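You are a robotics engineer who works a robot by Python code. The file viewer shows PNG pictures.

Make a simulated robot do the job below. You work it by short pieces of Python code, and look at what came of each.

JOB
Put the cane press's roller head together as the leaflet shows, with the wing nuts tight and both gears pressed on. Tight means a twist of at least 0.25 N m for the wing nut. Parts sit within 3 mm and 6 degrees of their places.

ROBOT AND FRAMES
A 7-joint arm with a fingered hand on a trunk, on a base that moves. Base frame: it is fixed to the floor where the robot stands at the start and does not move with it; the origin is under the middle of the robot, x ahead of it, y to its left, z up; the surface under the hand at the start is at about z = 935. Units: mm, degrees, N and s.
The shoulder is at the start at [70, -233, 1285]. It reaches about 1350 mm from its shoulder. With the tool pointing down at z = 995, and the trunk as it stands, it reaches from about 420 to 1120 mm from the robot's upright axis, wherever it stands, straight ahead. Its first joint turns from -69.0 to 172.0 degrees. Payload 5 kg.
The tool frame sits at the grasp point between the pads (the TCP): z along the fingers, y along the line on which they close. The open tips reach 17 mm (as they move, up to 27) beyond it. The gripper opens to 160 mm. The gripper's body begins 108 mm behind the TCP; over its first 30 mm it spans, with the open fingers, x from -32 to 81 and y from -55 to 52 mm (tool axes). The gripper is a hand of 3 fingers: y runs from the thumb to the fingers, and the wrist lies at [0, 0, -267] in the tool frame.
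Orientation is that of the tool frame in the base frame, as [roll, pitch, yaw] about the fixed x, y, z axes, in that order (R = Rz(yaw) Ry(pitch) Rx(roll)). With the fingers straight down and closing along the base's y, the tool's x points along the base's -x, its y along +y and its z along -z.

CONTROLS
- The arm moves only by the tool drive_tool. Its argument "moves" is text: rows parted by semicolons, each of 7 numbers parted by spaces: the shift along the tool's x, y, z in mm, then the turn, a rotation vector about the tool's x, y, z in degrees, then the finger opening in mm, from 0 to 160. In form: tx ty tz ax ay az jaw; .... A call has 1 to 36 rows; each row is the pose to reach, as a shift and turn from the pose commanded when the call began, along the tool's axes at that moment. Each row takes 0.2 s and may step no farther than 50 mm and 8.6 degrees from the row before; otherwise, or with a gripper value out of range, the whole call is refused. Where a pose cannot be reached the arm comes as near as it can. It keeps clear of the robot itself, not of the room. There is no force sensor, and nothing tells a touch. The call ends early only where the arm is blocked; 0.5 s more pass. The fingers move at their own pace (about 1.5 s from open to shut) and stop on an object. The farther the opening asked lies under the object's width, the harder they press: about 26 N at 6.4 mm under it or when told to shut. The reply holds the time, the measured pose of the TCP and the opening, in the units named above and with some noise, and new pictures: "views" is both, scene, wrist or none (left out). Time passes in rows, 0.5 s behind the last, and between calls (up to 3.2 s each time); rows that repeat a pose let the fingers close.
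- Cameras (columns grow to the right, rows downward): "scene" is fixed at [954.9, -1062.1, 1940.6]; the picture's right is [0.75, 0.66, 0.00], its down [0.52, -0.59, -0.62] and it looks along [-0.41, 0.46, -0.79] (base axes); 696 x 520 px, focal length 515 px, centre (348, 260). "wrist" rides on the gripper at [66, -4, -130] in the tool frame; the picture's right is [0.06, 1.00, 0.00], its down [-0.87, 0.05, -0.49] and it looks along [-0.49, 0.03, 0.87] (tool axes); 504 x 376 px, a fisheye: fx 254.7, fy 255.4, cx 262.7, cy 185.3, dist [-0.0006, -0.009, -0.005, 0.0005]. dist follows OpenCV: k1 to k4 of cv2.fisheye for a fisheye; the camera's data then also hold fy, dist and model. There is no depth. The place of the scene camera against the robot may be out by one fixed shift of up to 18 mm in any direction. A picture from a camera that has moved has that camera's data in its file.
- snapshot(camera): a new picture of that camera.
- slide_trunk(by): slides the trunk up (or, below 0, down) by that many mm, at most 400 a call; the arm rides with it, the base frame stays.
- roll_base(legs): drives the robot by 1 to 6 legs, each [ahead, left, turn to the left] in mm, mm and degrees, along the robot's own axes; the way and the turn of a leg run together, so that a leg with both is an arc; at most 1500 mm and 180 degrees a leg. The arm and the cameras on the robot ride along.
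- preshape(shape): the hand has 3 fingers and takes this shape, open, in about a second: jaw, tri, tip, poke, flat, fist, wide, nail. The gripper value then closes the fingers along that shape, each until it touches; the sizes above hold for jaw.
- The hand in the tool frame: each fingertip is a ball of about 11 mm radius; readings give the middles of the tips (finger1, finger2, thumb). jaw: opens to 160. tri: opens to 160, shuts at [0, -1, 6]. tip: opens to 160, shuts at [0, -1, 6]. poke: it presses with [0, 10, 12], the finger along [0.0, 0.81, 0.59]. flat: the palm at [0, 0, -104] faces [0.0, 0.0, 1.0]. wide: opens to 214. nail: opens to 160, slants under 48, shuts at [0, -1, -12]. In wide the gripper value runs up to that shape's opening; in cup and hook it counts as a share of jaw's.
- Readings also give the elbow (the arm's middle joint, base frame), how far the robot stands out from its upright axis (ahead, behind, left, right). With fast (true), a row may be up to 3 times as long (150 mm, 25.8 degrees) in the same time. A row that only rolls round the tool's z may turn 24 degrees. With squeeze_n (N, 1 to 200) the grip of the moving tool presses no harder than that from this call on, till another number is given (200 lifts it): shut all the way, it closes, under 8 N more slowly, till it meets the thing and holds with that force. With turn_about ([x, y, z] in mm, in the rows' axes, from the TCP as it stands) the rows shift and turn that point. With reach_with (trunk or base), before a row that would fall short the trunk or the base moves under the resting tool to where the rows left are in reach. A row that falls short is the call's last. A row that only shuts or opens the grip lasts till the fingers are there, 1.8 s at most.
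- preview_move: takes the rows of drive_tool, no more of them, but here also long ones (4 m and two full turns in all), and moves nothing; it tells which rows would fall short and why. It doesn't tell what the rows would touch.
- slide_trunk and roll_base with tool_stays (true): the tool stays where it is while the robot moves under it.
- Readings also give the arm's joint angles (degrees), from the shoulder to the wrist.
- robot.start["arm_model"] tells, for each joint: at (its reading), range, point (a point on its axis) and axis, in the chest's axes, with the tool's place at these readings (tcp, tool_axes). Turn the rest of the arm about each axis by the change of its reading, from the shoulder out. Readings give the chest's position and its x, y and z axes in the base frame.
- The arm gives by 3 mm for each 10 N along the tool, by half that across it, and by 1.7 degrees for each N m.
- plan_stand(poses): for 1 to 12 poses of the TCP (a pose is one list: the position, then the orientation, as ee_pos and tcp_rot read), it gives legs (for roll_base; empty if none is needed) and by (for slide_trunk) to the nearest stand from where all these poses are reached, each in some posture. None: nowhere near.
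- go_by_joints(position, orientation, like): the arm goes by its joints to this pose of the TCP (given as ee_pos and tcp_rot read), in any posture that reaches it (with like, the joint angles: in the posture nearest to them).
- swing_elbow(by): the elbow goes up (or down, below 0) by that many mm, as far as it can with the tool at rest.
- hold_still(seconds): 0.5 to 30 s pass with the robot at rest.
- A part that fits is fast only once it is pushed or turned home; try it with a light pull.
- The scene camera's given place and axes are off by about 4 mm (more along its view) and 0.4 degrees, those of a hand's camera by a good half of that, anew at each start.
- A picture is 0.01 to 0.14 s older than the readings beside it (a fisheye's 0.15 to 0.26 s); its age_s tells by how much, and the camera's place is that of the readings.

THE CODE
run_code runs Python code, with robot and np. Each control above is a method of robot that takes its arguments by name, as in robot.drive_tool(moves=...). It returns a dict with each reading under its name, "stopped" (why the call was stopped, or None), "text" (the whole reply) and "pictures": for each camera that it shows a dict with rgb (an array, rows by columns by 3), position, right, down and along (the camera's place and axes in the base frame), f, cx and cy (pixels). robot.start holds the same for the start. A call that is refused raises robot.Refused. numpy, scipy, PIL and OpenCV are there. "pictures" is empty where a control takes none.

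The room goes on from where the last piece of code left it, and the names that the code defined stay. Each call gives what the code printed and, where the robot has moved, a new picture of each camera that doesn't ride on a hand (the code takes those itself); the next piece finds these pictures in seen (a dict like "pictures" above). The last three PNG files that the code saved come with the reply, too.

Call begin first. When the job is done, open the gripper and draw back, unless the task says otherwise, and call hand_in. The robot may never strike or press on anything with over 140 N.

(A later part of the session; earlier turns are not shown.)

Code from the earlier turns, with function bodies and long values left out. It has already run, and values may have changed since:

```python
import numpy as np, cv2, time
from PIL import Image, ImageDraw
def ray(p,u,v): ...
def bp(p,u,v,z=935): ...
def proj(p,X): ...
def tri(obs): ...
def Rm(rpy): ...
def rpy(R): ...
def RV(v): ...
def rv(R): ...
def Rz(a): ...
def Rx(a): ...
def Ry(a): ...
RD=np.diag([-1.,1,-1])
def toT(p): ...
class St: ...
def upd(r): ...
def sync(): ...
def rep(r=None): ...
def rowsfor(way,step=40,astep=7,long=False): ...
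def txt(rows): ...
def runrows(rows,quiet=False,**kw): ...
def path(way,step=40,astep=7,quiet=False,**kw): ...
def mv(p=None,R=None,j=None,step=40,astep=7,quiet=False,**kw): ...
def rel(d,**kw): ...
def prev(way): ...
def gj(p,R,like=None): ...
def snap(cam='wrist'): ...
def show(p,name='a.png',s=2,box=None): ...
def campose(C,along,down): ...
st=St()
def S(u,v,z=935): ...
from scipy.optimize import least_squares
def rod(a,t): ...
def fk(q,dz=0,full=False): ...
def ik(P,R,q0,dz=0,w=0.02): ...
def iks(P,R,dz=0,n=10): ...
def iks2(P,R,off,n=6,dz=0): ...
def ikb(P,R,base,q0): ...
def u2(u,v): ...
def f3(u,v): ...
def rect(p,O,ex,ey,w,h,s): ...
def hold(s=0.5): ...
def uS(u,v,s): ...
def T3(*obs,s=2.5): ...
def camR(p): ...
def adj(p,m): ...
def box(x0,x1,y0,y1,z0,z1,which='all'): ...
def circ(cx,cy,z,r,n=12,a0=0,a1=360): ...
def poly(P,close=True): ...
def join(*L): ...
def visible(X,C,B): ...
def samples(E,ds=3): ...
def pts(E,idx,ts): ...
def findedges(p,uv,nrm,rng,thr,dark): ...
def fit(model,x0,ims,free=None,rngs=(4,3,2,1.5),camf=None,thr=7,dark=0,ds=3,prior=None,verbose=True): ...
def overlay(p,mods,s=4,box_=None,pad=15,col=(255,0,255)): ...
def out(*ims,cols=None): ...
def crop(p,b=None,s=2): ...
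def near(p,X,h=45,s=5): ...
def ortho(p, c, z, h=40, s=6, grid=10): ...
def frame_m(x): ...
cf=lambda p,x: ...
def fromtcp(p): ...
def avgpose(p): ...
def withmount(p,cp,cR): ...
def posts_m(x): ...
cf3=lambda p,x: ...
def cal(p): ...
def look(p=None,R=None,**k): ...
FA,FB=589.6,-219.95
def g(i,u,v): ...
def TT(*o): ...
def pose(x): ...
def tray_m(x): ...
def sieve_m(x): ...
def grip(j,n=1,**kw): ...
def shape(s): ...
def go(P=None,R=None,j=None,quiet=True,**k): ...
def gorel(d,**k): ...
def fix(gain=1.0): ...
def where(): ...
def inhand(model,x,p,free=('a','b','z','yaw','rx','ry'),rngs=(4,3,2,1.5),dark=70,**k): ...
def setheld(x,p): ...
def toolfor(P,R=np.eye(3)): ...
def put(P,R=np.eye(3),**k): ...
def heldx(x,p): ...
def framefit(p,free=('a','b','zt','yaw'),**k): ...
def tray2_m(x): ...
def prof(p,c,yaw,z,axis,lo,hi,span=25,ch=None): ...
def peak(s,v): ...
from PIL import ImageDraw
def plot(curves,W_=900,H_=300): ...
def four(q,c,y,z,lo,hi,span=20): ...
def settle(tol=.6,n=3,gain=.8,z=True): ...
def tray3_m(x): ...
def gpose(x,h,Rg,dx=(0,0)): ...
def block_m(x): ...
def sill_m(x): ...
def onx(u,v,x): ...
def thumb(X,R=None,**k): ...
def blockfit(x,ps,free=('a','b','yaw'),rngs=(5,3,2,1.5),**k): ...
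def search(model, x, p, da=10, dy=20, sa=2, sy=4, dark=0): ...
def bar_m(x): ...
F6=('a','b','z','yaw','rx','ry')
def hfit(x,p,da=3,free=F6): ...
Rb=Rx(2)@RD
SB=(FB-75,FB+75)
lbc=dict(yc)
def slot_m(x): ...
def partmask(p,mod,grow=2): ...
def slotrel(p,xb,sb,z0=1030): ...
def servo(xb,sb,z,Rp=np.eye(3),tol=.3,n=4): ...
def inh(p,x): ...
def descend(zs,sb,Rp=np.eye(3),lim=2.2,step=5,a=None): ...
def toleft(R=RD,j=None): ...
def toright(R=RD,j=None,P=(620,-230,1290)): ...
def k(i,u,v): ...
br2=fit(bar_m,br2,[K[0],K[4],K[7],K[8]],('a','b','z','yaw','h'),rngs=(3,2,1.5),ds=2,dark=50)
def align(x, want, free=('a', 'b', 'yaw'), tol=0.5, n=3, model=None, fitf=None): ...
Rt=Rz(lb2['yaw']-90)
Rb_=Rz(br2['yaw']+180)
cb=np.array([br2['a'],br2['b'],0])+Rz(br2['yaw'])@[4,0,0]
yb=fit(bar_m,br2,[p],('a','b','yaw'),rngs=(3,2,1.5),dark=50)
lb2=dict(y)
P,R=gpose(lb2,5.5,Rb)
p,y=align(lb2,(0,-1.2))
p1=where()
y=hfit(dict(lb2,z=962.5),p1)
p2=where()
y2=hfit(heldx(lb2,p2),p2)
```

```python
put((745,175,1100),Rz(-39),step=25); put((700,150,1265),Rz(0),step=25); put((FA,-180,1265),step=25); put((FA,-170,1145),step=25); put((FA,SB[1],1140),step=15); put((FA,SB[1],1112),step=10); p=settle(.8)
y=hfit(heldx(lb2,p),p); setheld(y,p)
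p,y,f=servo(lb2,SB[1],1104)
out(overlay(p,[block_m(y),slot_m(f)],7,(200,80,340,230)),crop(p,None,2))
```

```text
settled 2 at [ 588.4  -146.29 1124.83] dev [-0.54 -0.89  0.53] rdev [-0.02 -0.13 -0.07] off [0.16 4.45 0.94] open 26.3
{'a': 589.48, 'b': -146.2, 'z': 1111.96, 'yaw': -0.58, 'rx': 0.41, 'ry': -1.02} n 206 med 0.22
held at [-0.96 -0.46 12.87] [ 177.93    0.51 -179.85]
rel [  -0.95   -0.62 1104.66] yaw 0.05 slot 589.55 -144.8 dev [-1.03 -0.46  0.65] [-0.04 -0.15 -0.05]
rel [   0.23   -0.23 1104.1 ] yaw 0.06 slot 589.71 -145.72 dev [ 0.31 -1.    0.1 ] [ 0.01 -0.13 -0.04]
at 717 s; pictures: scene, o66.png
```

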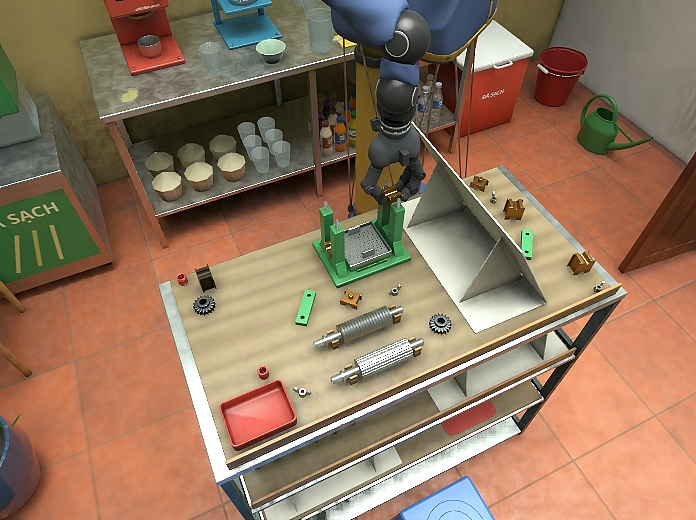

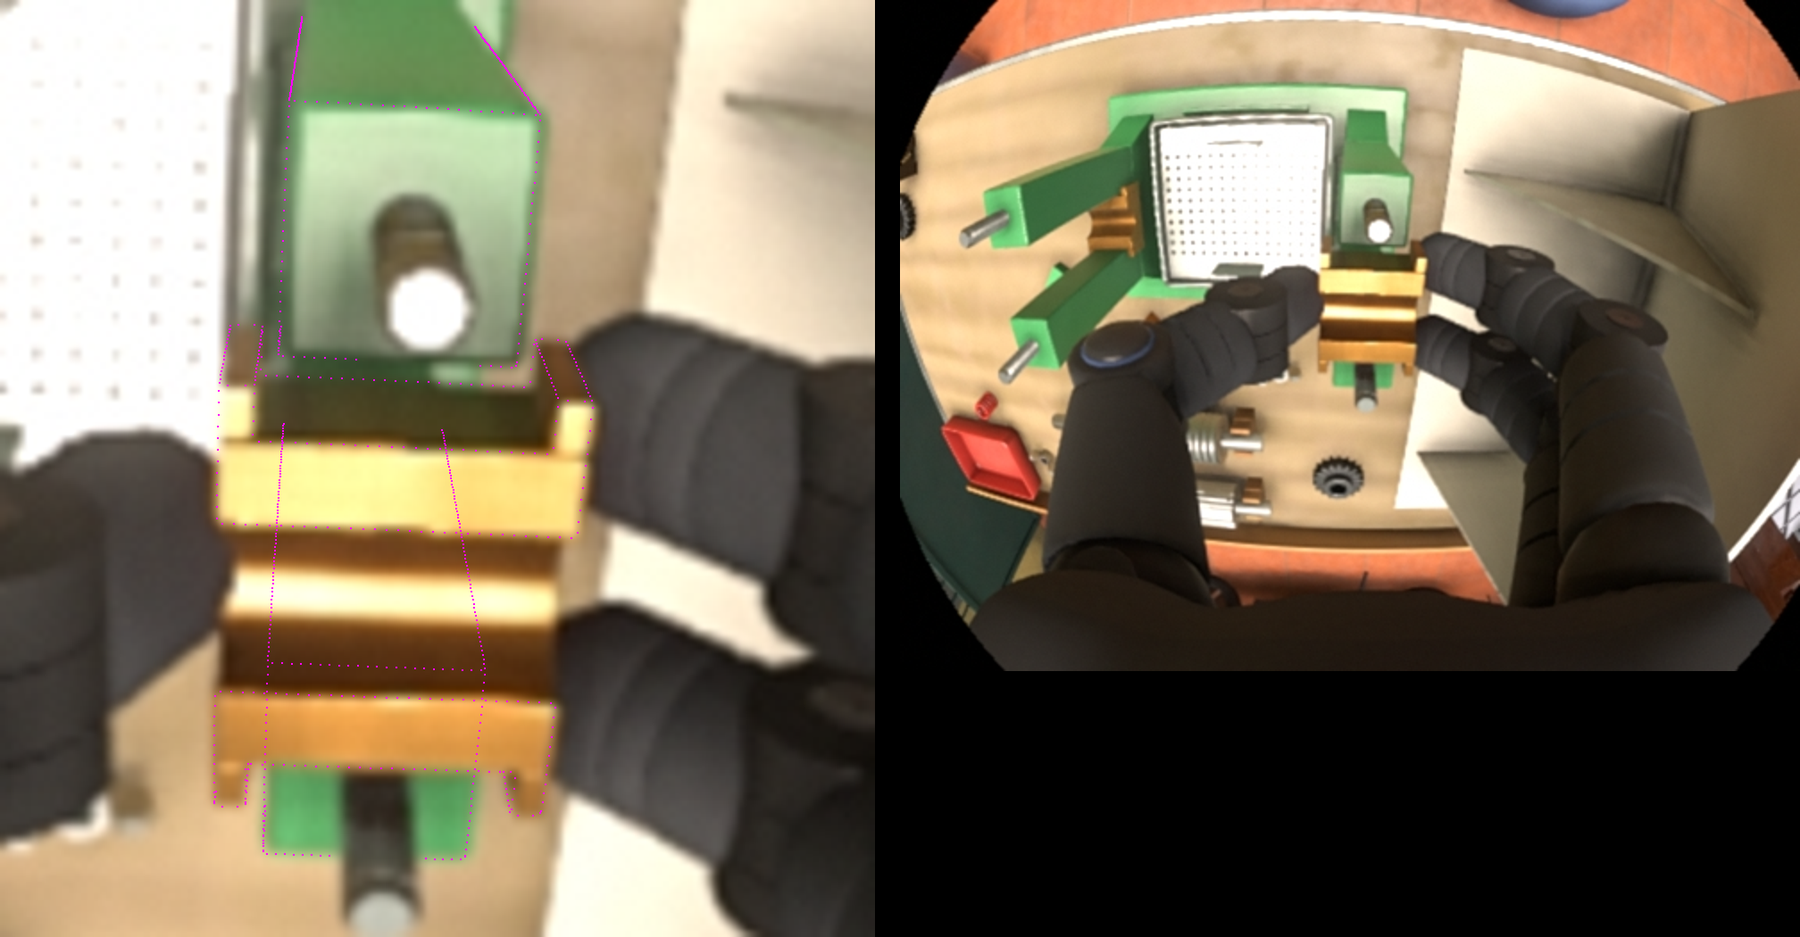

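```python
def enter(x,sb,zs=(1101,1098,1094)):
    for z in zs:
        put((FA,sb,z),step=3); p=look(); d,y,f=slotrel(p,x,sb); inh(p,x)
        if p['T'][0][2]-st.gp[2]>2.2: raise RuntimeError('blocked')
        if z==zs[0]: st.off[:2]+=.5*d[:2]
    return p
enter(lb2,SB[1])
p=descend((1085,1070,1055,1040,1025,1014,1010,1007.5),SB[1])
if st.gp[2]<1022:
    grip(38); hold(.5); grip(48); gorel([0,0,30],step=10); gorel([0,0,100],step=25)
    go((640,-220,1170),Rz(60)@RD,100); q=look()
    y=blockfit(dict(lbc,a=FA,b=SB[1],z=993.5,yaw=0,rx=0,ry=0),[q],('a','z','yaw'),rngs=(3,2,1.5),dark=40)
    out(overlay(q,[block_m(y)],10,pad=20),crop(q,None,2))
```

```text
rel [   0.06   -1.   1101.67] yaw 0.02 slot 590.14 -145.16 dev [ 0.6  -1.18  0.67] [-0.11 -0.09 -0.08]
   slip [ 0.35 -0.15 -0.37] [-0.57  0.45  0.03]
rel [  -0.55    0.52 1098.07] yaw -0.2 slot 589.46 -146.01 dev [-0.72 -0.49  0.07] [-0.06 -0.09 -0.07]
   slip [-0.08  0.07  0.03] [ 0.37 -0.19 -0.01]
rel [   0.18    0.23 1094.05] yaw -0.32 slot 589.04 -145.03 dev [-0.55  0.34  0.05] [-0.11 -0.15 -0.13]
   slip [-0.09 -0.08 -0.19] [ 0.33 -0.17 -0.08]
at [ 588.8  -145.37 1098.58] dev [ 0.05 -0.41  0.69] rdev [-0.07 -0.13 -0.09] open 26.3 q [37, 124, -60, 123, -60, 14, 42]
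at [ 588.81 -145.11 1083.66] dev [ 0.06 -0.16  0.77] rdev [-0.11 -0.1  -0.08] open 26.9 q [37, 123, -62, 123, -59, 13, 42]
at [ 588.66 -144.94 1069.  ] dev [-0.09  0.01  1.11] rdev [-0.08 -0.08 -0.12] open 26.9 q [37, 122, -63, 123, -58, 12, 42]
at [ 588.22 -144.59 1053.45] dev [-0.53  0.36  0.56] rdev [-0.09 -0.07 -0.12] open 26.9 q [37, 122, -64, 123, -57, 10, 42]
at [ 588.99 -146.   1039.19] dev [ 0.24 -1.04  1.3 ] rdev [-0.06 -0.06 -0.16] open 26.9 q [37, 121, -66, 122, -56, 9, 42]
at [ 588.32 -144.04 1027.42] dev [-0.43  0.92  0.53] rdev [-0.05 -0.11 -0.04] open 27.1 q [36, 120, -67, 122, -55, 8, 42]
at [ 588.88 -144.55 1024.1 ] dev [0.13 0.41 1.22] rdev [-0.07 -0.08 -0.09] open 27.1 q [36, 120, -67, 122, -55, 8, 42]
at [ 588.72 -144.58 1020.67] dev [-0.03  0.38  0.28] rdev [-0.05 -0.11 -0.04] open 26.5 q [36, 119, -67, 122, -54, 8, 42]
open 36.3 tips [[14.5, 28.7, 6.7], [-15.2, 29.1, 6.3], [0.2, -31.0, 5.1]]
open 46.2 tips [[15.2, 34.2, 7.4], [-15.0, 34.0, 6.1], [0.0, -36.1, 5.4]]
{'a': 589.38, 'z': 996.16, 'yaw': -0.09} n 200 med 0.21
at 740 s; pictures: scene, o67.png
```

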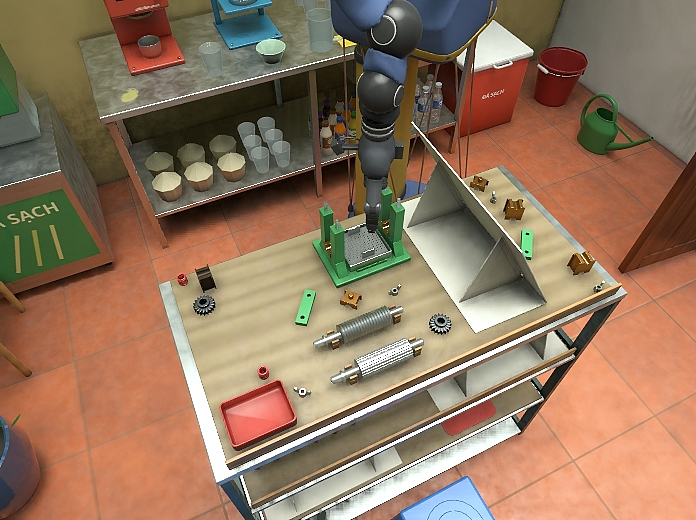

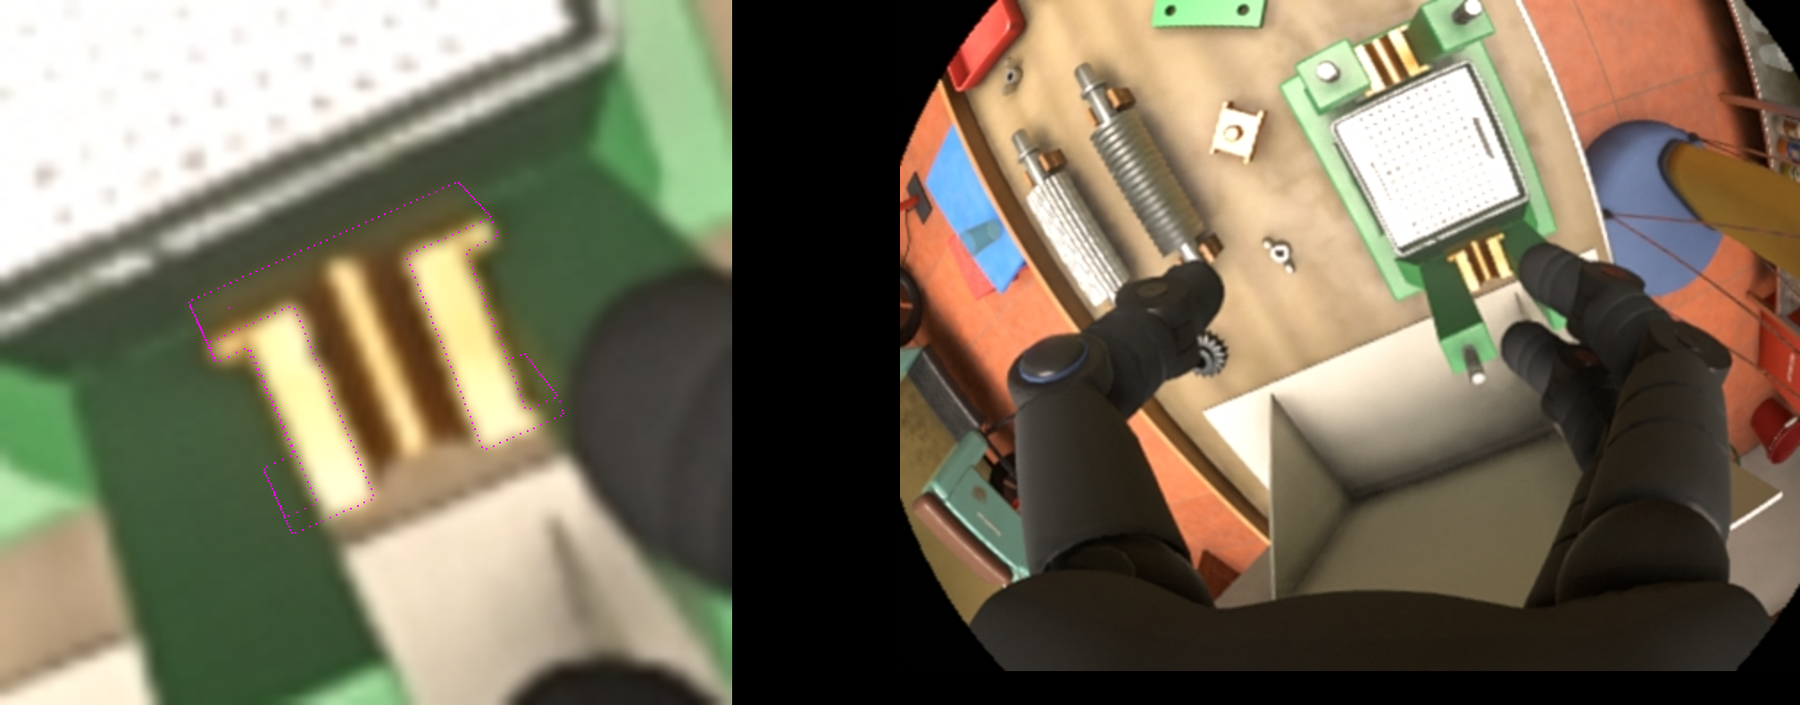

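```python
go((760,-300,1170),Rz(90)@RD,160)
M=[]
for P,R in [((790,-310,1050),Rz(90)@RD),((790,-400,1040),Rz(90)@RD),((865,-380,1040),Rz(90)@RD),((850,-260,1040),Rz(90)@RD),((850,-320,1050),RD),((750,-340,1060),RD),((800,-430,1030),RD)]:
    go(P,R); M.append(look())
out(*[crop(p,(60,0,460,300),2) for p in (M[0],M[1],M[4],M[5])],cols=2)
out(*[crop(p,(60,0,460,300),2) for p in (M[2],M[3],M[6])],cols=2)
```

```text
at 757 s; pictures: scene, o68.png, o69.png
```

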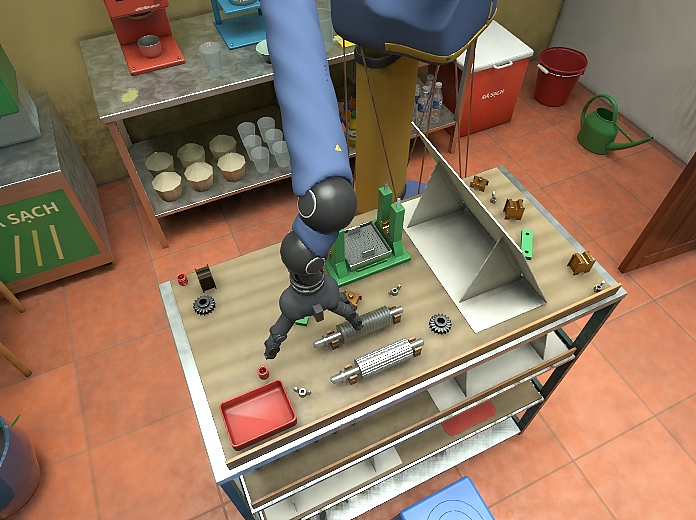

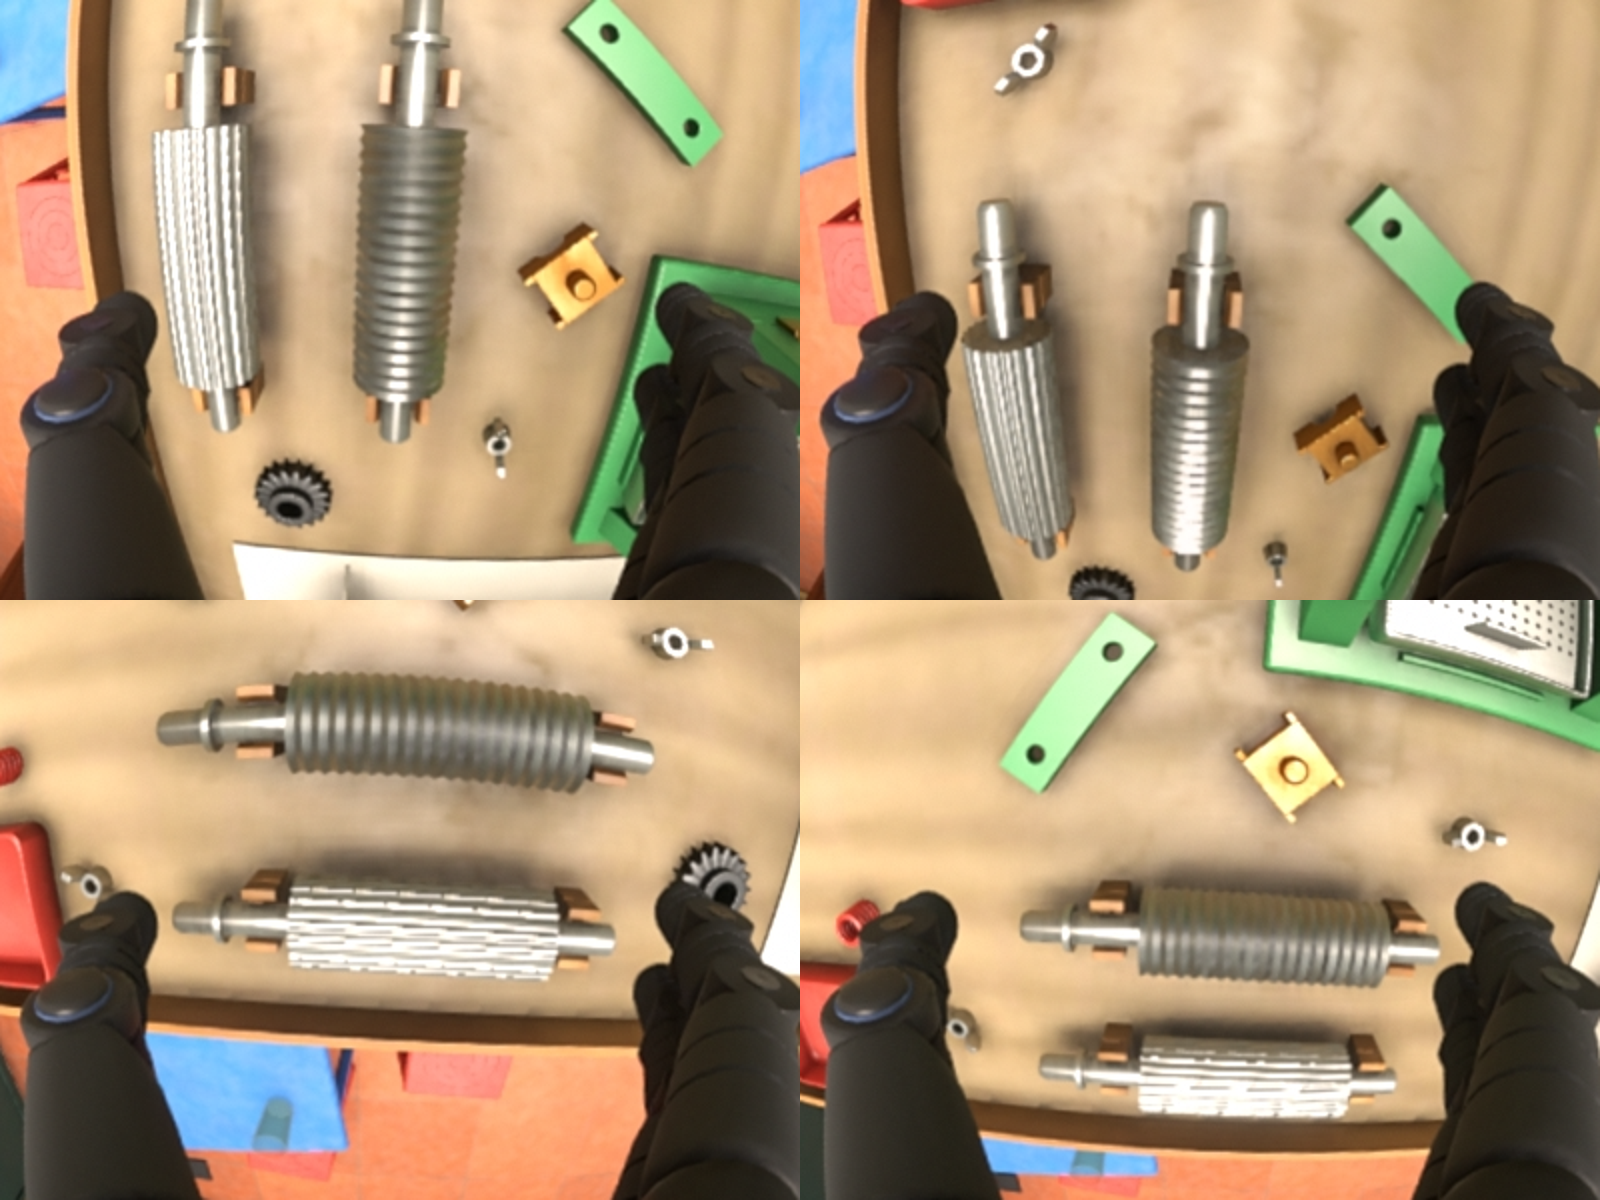

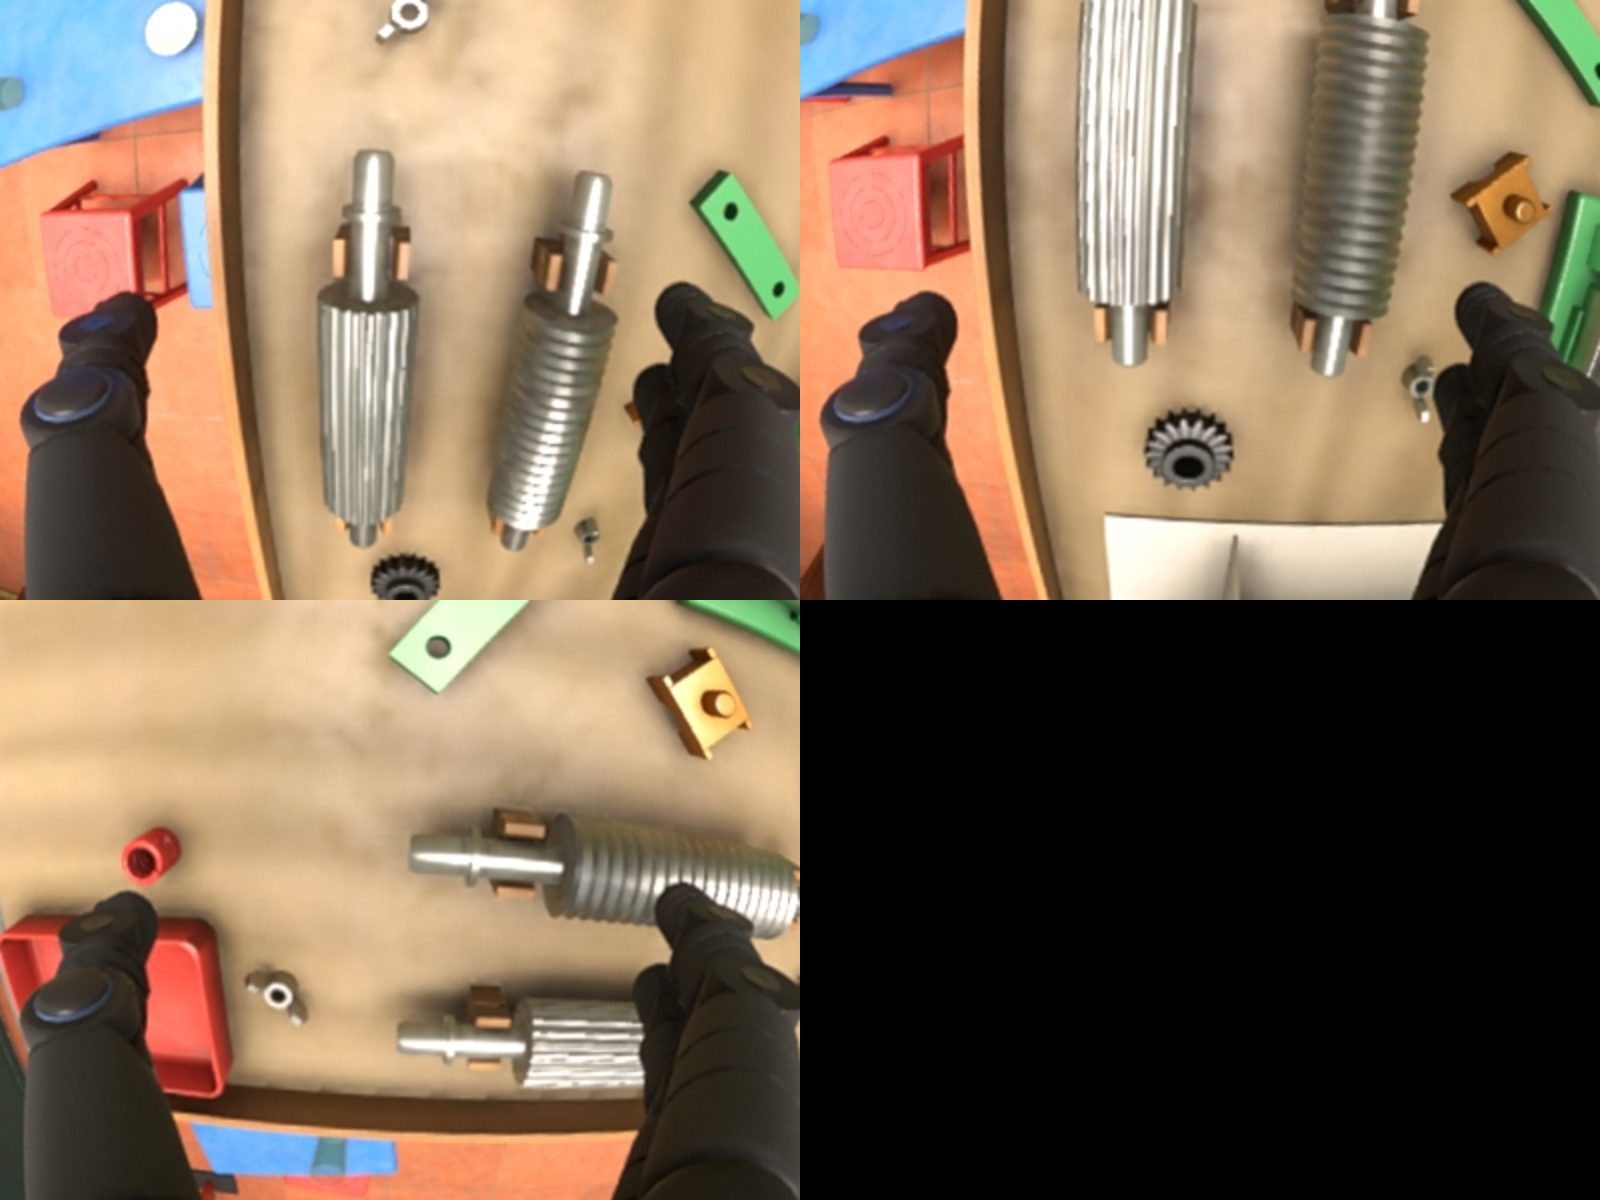

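```python
src5 = r'''
def viscyl(X,C,cyls,ax):
    # cylinders along local axis ax through the origin: (r,lo,hi)
    o=[i for i in range(3) if i!=ax];vis=np.ones(len(X),bool);D=C-X
    for r,lo,hi in cyls:
        r=r-.25;lo2,hi2=min(lo,hi)+.2,max(lo,hi)-.2
        A=(D[:,o]**2).sum(1)+1e-12;Bq=(X[:,o]*D[:,o]).sum(1);Cq=(X[:,o]**2).sum(1)-r*r;dis=Bq*Bq-A*Cq
        s=np.sqrt(np.maximum(dis,0));t0=(-Bq-s)/A;t1=(-Bq+s)/A
        dd=np.where(np.abs(D[:,ax])<1e-9,1e-9,D[:,ax]);u0=(lo2-X[:,ax])/dd;u1=(hi2-X[:,ax])/dd
        tn=np.maximum(t0,np.minimum(u0,u1));tf=np.minimum(t1,np.maximum(u0,u1))
        vis&=~((dis>0)&(tn<tf)&(tf>0))
    return vis
def revpts(cyls,C,ax,ns,circs):
    # silhouettes and rims; returns points, tangents
    o=[i for i in range(3) if i!=ax];X=[];T=[];d=np.hypot(*C[o]);ph=np.arctan2(C[o[1]],C[o[0]])
    for (r,lo,hi),n in zip(cyls,ns):
        if n==0 or d<=r: continue
        for s in(-1,1):
            an=ph+s*np.arccos(r/d);P=np.zeros((n,3));P[:,o[0]]=r*np.cos(an);P[:,o[1]]=r*np.sin(an);P[:,ax]=lo+(hi-lo)*(np.arange(n)+.5)/n
            t=np.zeros((n,3));t[:,ax]=1;X.append(P);T.append(t)
    for r,h,n in circs:
        an=np.arange(n)*2*np.pi/n;P=np.zeros((n,3));P[:,o[0]]=r*np.cos(an);P[:,o[1]]=r*np.sin(an);P[:,ax]=h
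        t=np.zeros((n,3));t[:,o[0]]=-np.sin(an);t[:,o[1]]=np.cos(an);X.append(P);T.append(t)
    return np.vstack(X),np.vstack(T)
def fit2(model,x0,ims,free,rngs=(3,2,1.5),thr=7,dark=0,prior=None,verbose=True,**k):
    """model(x,C_world)->(X,T,visfun) world points"""
    x=dict(x0);free=list(free)
    for rng in rngs:
        obs=[]
        for p in ims:
            X,T,vf=model(x,p['position']);uv=proj(p,X);d=proj(p,X+T*.5)-uv;l=np.linalg.norm(d,axis=1);d/=l[:,None]+1e-9
            n=np.stack([-d[:,1],d[:,0]],1);off,ok=findedges(p,uv,n,rng,thr,dark);ok&=vf()&(l>.08)
            if p.get('mask') is not None:
                ok&=~p['mask'][np.clip(uv[:,1].astype(int),0,p['mask'].shape[0]-1),np.clip(uv[:,0].astype(int),0,p['mask'].shape[1]-1)]
            obs.append((ok,(uv+off[:,None]*n)[ok],n[ok]))
        def f(v):
            y=dict(x);y.update(zip(free,v))
            r=[((proj(p,model(y,p['position'])[0][ok])-u)*n).sum(1) for p,(ok,u,n) in zip(ims,obs)]
            r.append(np.array([(y[k]-x0[k])/(prior or {}).get(k,30)*.5 for k in free]))
            return np.concatenate(r)
        s=least_squares(f,[x[k] for k in free],loss='cauchy',f_scale=rng/4,max_nfev=15)
        x.update(zip(free,[float(v) for v in s.x]))
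    if verbose: print({k:round(x[k],2) for k in free},'n',len(s.fun),'med',np.round(np.median(np.abs(s.fun)),2))
    return x
def overlay2(p,mods,s=4,box_=None,pad=15,col=(255,0,255),extra=None):
    U=[]
    for m,x in mods:
        X,T,vf=m(x,p['position']);U.append(proj(p,X[vf()]))
    if extra is not None: U.append(proj(p,np.array(extra,float)))
    U=np.vstack(U)
    if box_ is None:
        c=(U.min(0)+U.max(0))/2;h=(U.max(0)-U.min(0))/2+pad;box_=(int(c[0]-h[0]),int(c[1]-h[1]),int(c[0]+h[0]),int(c[1]+h[1]))
    im=Image.fromarray(p['rgb']).crop(box_);im=im.resize((int(im.width*s),int(im.height*s)),Image.BICUBIC);d=ImageDraw.Draw(im)
    for u,v in U:
        a=(u-box_[0]+.5)*s-.5;b=(v-box_[1]+.5)*s-.5;d.rectangle((a-1,b-1,a+1,b+1),fill=col)
    return im
'''
open('h5.py','w').write(src5); exec(src5)
def roller_m(x,Cw):
    R,t=pose(x);C=R.T@(Cw-t)
    cy=[(x['R'],-x['L'],x['L']),(x['rs'],x['L'],x['Ls']),(x['rs'],-x['c0'],-x['L']),(x['rc'],-x['c1'],-x['c0']),(x['re'],-x['Le']+3,-x['c1'])]
    X,T=revpts(cy,C,1,[40,16,16,2,10],[(x['R']-.7,x['L'],48),(x['R']-.7,-x['L'],48),(x['rs'],x['Ls'],24),(x['rc'],-x['c0'],30),(x['rc'],-x['c1'],30),(x['re']-1.5,-x['Le'],20)])
    return X@R.T+t,T@R.T,lambda: viscyl(X,C,cy,1)
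def m(i,j,u,v): return (M[i],60+(u-800*(j%2)+.5)/2-.5,(v-600*(j//2)+.5)/2-.5)
e1=TT(m(1,1,1210,205),m(4,2,159,729),m(5,3,1022,926)); e2=TT(m(0,0,394,436),m(4,2,652,758),m(5,3,1438,947))
out(ortho(M[4],(795,-335),e1[2],115,5),ortho(M[0],(795,-335),e1[2],115,5))
```

```text
[ 789.41 -428.88  971.8 ] [[-0.4, -0.6], [0.5, -1.2], [-0.0, 0.7]]
[ 789.89 -212.54  964.75] [[-0.5, 0.4], [-0.5, -0.6], [0.1, -0.1]]
at 757 s; pictures: o70.png
```

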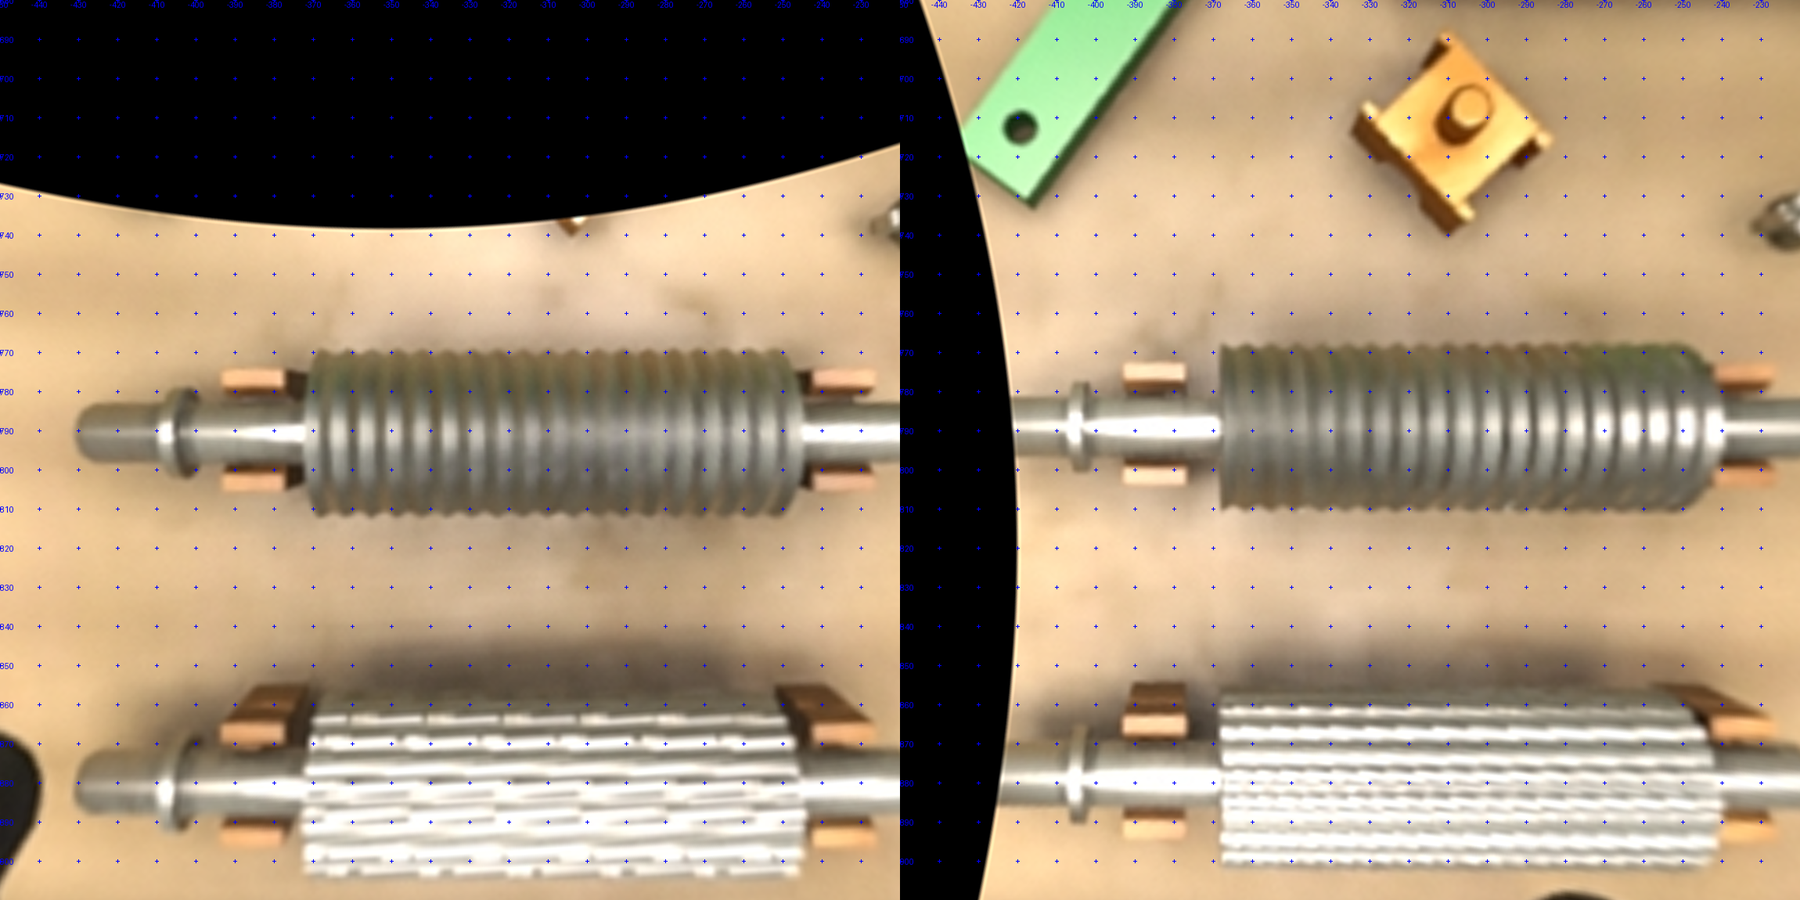

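```python
r0=dict(a=789.7,b=-309.5,z=970,yaw=0,R=20.5,L=57.5,rs=8,Ls=93,c0=92.5,c1=96,rc=11,re=7.5,Le=119)
fr=('a','b','z','yaw','R','L','rs','Ls','c0','c1','rc','re','Le')
ro1=fit2(roller_m,r0,M,fr,rngs=(3,2,1.5,1.5)); ro2=fit2(roller_m,dict(ro1,a=879.5),M,fr,rngs=(3,2,1.5,1.5))
out(overlay2(M[4],[(roller_m,ro1),(roller_m,ro2)],5),overlay2(M[1],[(roller_m,ro1),(roller_m,ro2)],4))
```

```text
{'a': 789.79, 'b': -309.85, 'z': 969.03, 'yaw': -0.05, 'R': 21.56, 'L': 58.52, 'rs': 7.75, 'Ls': 91.65, 'c0': 92.7, 'c1': 95.91, 'rc': 11.78, 're': 7.98, 'Le': 119.23} n 1439 med 0.41
{'a': 879.45, 'b': -310.23, 'z': 969.42, 'yaw': -0.22, 'R': 21.74, 'L': 58.42, 'rs': 7.56, 'Ls': 91.8, 'c0': 92.51, 'c1': 95.6, 'rc': 11.87, 're': 7.86, 'Le': 118.85} n 1428 med 0.34
at 757 s; pictures: o71.png
```

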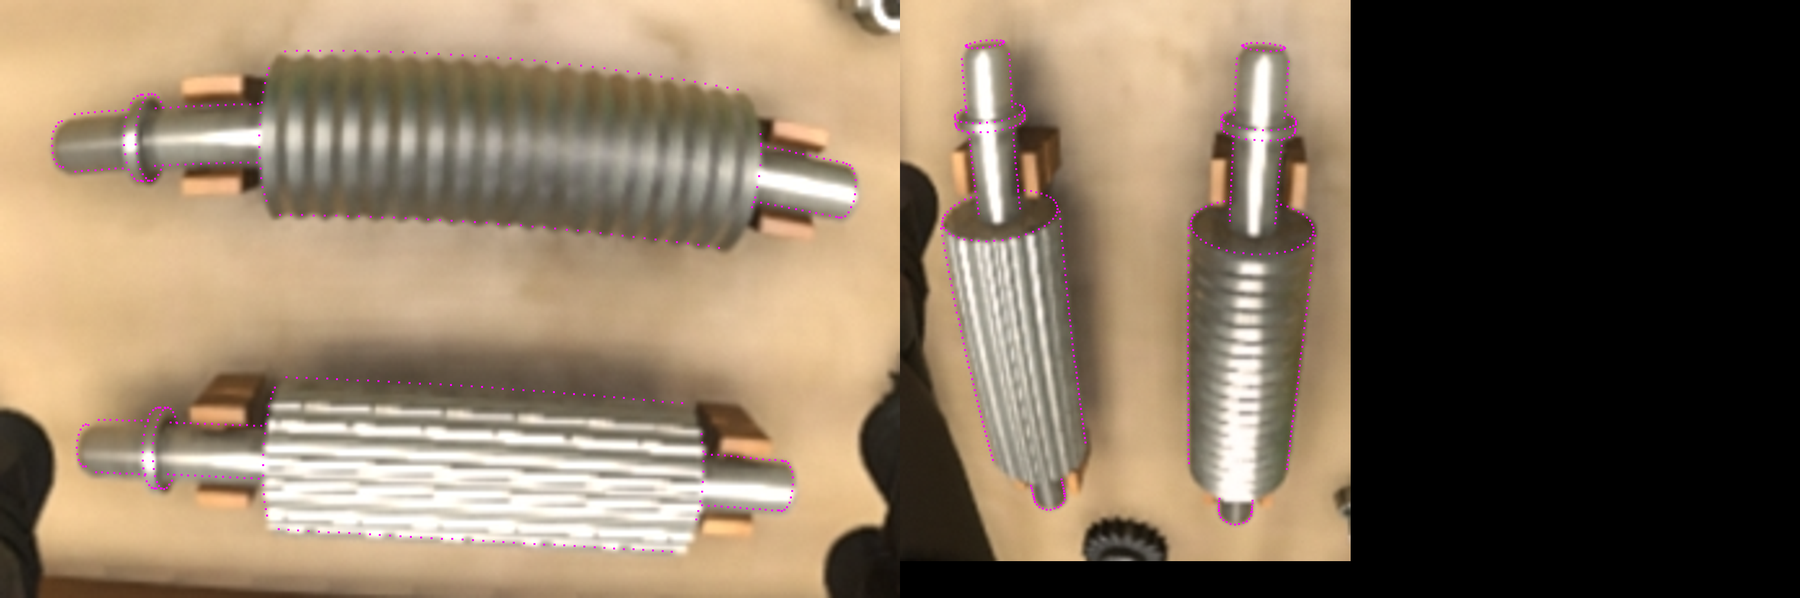

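```python
def rfit(x,p,free=('a','b','yaw'),rngs=(3,2,1.5),dark=50,**k): return fit2(roller_m,dict(dict(rx=0,ry=0),**x),p if isinstance(p,list) else [p],free,rngs=rngs,dark=dark,**k)
Rr=Rz(90)@Rx(1.5)@RD
go((790,-380,1060),Rz(60)@RD,60); P,R=gpose(ro1,-5,Rr,dx=(0,-3)); go(P+[0,0,70],R,58); go(P+[0,0,25],step=15); p=settle(.7)
y=rfit(ro1,p); go(P,step=8); p=settle(.6); y=rfit(ro1,p); print(p['T'][1].T@(pose(y)[1]-p['T'][0]))
grip(0,squeeze_n=200); hold(1); p0=where(); print(st.r['fingertips'])
gorel([0,0,9],step=3); p1=where(); y=rfit(dict(ro1,z=974),p1,F6); 
out(overlay2(p0,[(roller_m,ro1)],3,(130,0,400,300)),overlay2(p1,[(roller_m,y)],3,(130,0,400,300)))
```

```text
settled 1 at [ 789.41 -313.37  995.02] dev [ 0.27 -0.51  0.17] rdev [-0.16  0.02  0.04] off [-1.58  3.03  1.9 ] open 58.8
{'a': 789.65, 'b': -309.81, 'yaw': -0.07} n 211 med 0.25
settled 0 at [ 789.64 -313.3   970.72] dev [ 0.5  -0.45  0.87] rdev [-0.16  0.07  0.07] off [-1.58  3.03  1.9 ] open 58.8
{'a': 789.46, 'b': -309.82, 'yaw': -0.05} n 187 med 0.32
[-3.49  0.14  1.68]
open 38.0 tips [[16.0, 28.6, 6.1], [-14.1, 27.7, 5.6], [0.0, -30.5, 3.8]]
at [ 788.75 -312.93  969.15] dev [-0.4  -0.07 -0.7 ] rdev [-0.22  0.19  0.08] open 37.8 q [-10, 114, -44, 84, -38, 29, -59]
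[[16.0, 28.6, 6.1], [-14.1, 27.7, 5.6], [-0.1, -30.2, 4.0]]
at [ 788.89 -313.37  980.82] dev [-0.25 -0.52  1.97] rdev [-0.17  0.05  0.02] open 37.1 q [-9, 115, -44, 84, -38, 29, -58]
{'a': 789.36, 'b': -309.84, 'z': 979.99, 'yaw': -0.05, 'rx': 0.42, 'ry': -0.53} n 174 med 0.18
at 769 s; pictures: scene, o72.png
```

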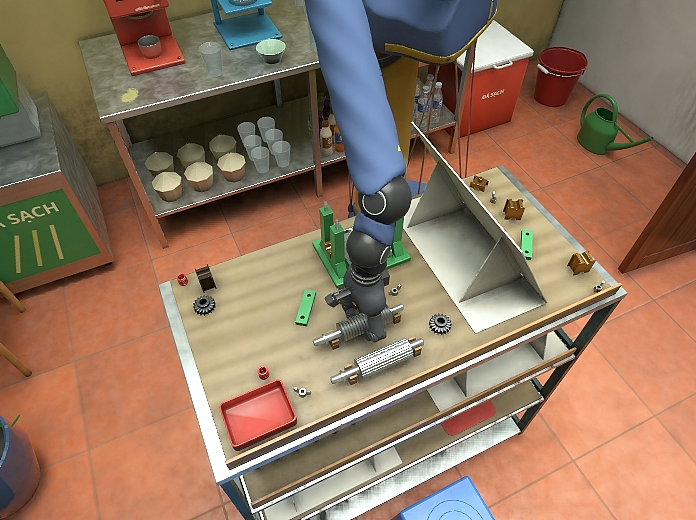

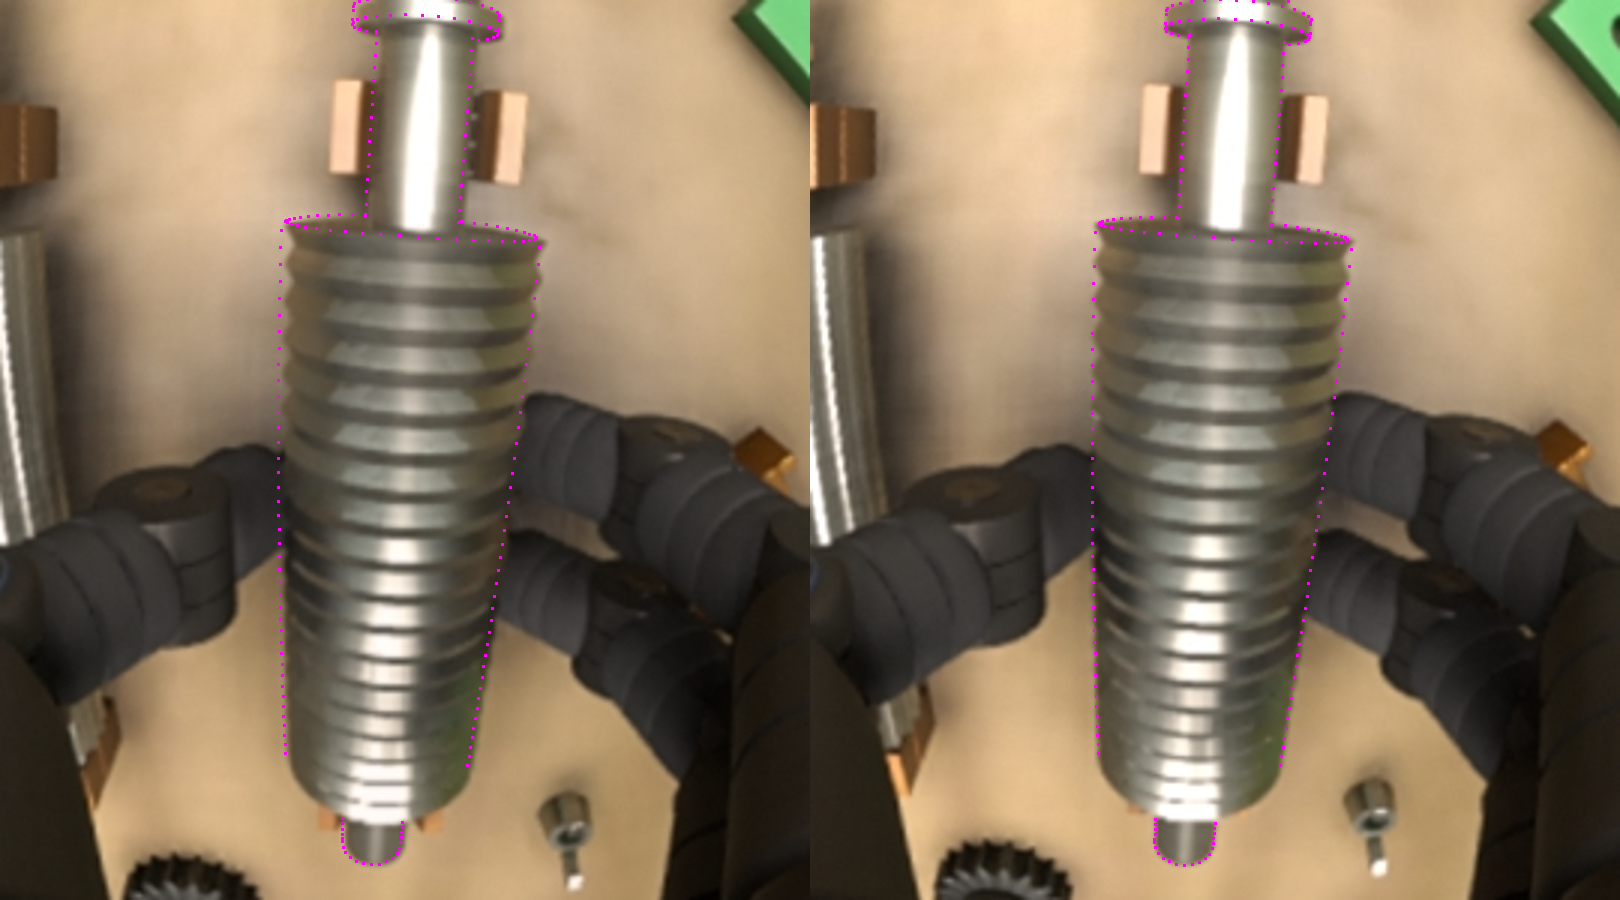

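```python
setheld(y,p1); hold(6); p2=where(); y2=rfit(heldx(ro1,p2),p2,F6); setheld(dict(y2,ry=0),p2)
put((790,-310,1160),step=20); put((FA,FB,1160),step=20); put((FA,FB,1135),step=10); p=settle(1); y=rfit(heldx(ro1,p),p,F6); framefit(p,('a','b','yaw'))
put((FA,FB,1080),step=12); settle(1); put((FA,FB,1036),step=10); p=settle(.6); y=rfit(heldx(ro1,p),p,F6); f=framefit(p,('a','b','yaw'))
bl=blockfit(dict(lbc,a=FA,b=SB[0],z=993.5,yaw=0,rx=0,ry=0),p,('a','b'),rngs=(2,1.5),dark=30)
out(overlay2(p,[(roller_m,y)],3.5,(130,0,400,300)),overlay(p,[block_m(bl)],7,pad=20))
```

```text
held at [-3.54 -0.49  0.8 ] [-179.42    2.08  -89.98]
at [ 788.88 -313.37  978.86] dev [-0.27 -0.52  0.01] rdev [-0.18  0.1   0.03] open 37.2 q [-9, 115, -44, 84, -38, 29, -58]
{'a': 789.47, 'b': -309.75, 'z': 978.15, 'yaw': 0.04, 'rx': -0.1, 'ry': -4.0} n 177 med 0.18
held at [-3.62 -0.62  0.68] [-179.92    1.6   -90.06]
settled 0 at [ 588.05 -224.54 1136.34] dev [-0.95 -0.96  0.64] rdev [-0.05  0.01  0.11] off [-1.58  3.03  1.9 ] open 37.1
{'a': 588.87, 'b': -220.89, 'z': 1135.52, 'yaw': 0.16, 'rx': -0.23, 'ry': 0.35} n 176 med 0.24
{'a': 589.3, 'b': -219.85, 'yaw': 0.28} n 207 med 0.36
settled 0 at [ 589.74 -223.75 1081.74] dev [ 0.74 -0.18  1.04] rdev [-0.04 -0.    0.04] off [-1.58  3.03  1.9 ] open 37.1
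settled 2 at [ 588.98 -224.44 1036.6 ] dev [-0.01 -0.87 -0.1 ] rdev [-0.11 -0.01  0.03] off [-1.56  3.01  1.63] open 37.1
{'a': 589.86, 'b': -220.85, 'z': 1035.22, 'yaw': 0.07, 'rx': -0.2, 'ry': 3.68} n 166 med 0.2
{'a': 588.64, 'b': -220.89, 'yaw': 0.14} n 283 med 0.38
{'a': 589.38, 'b': -294.08} n 120 med 0.34
at 788 s; pictures: scene, o73.png
```

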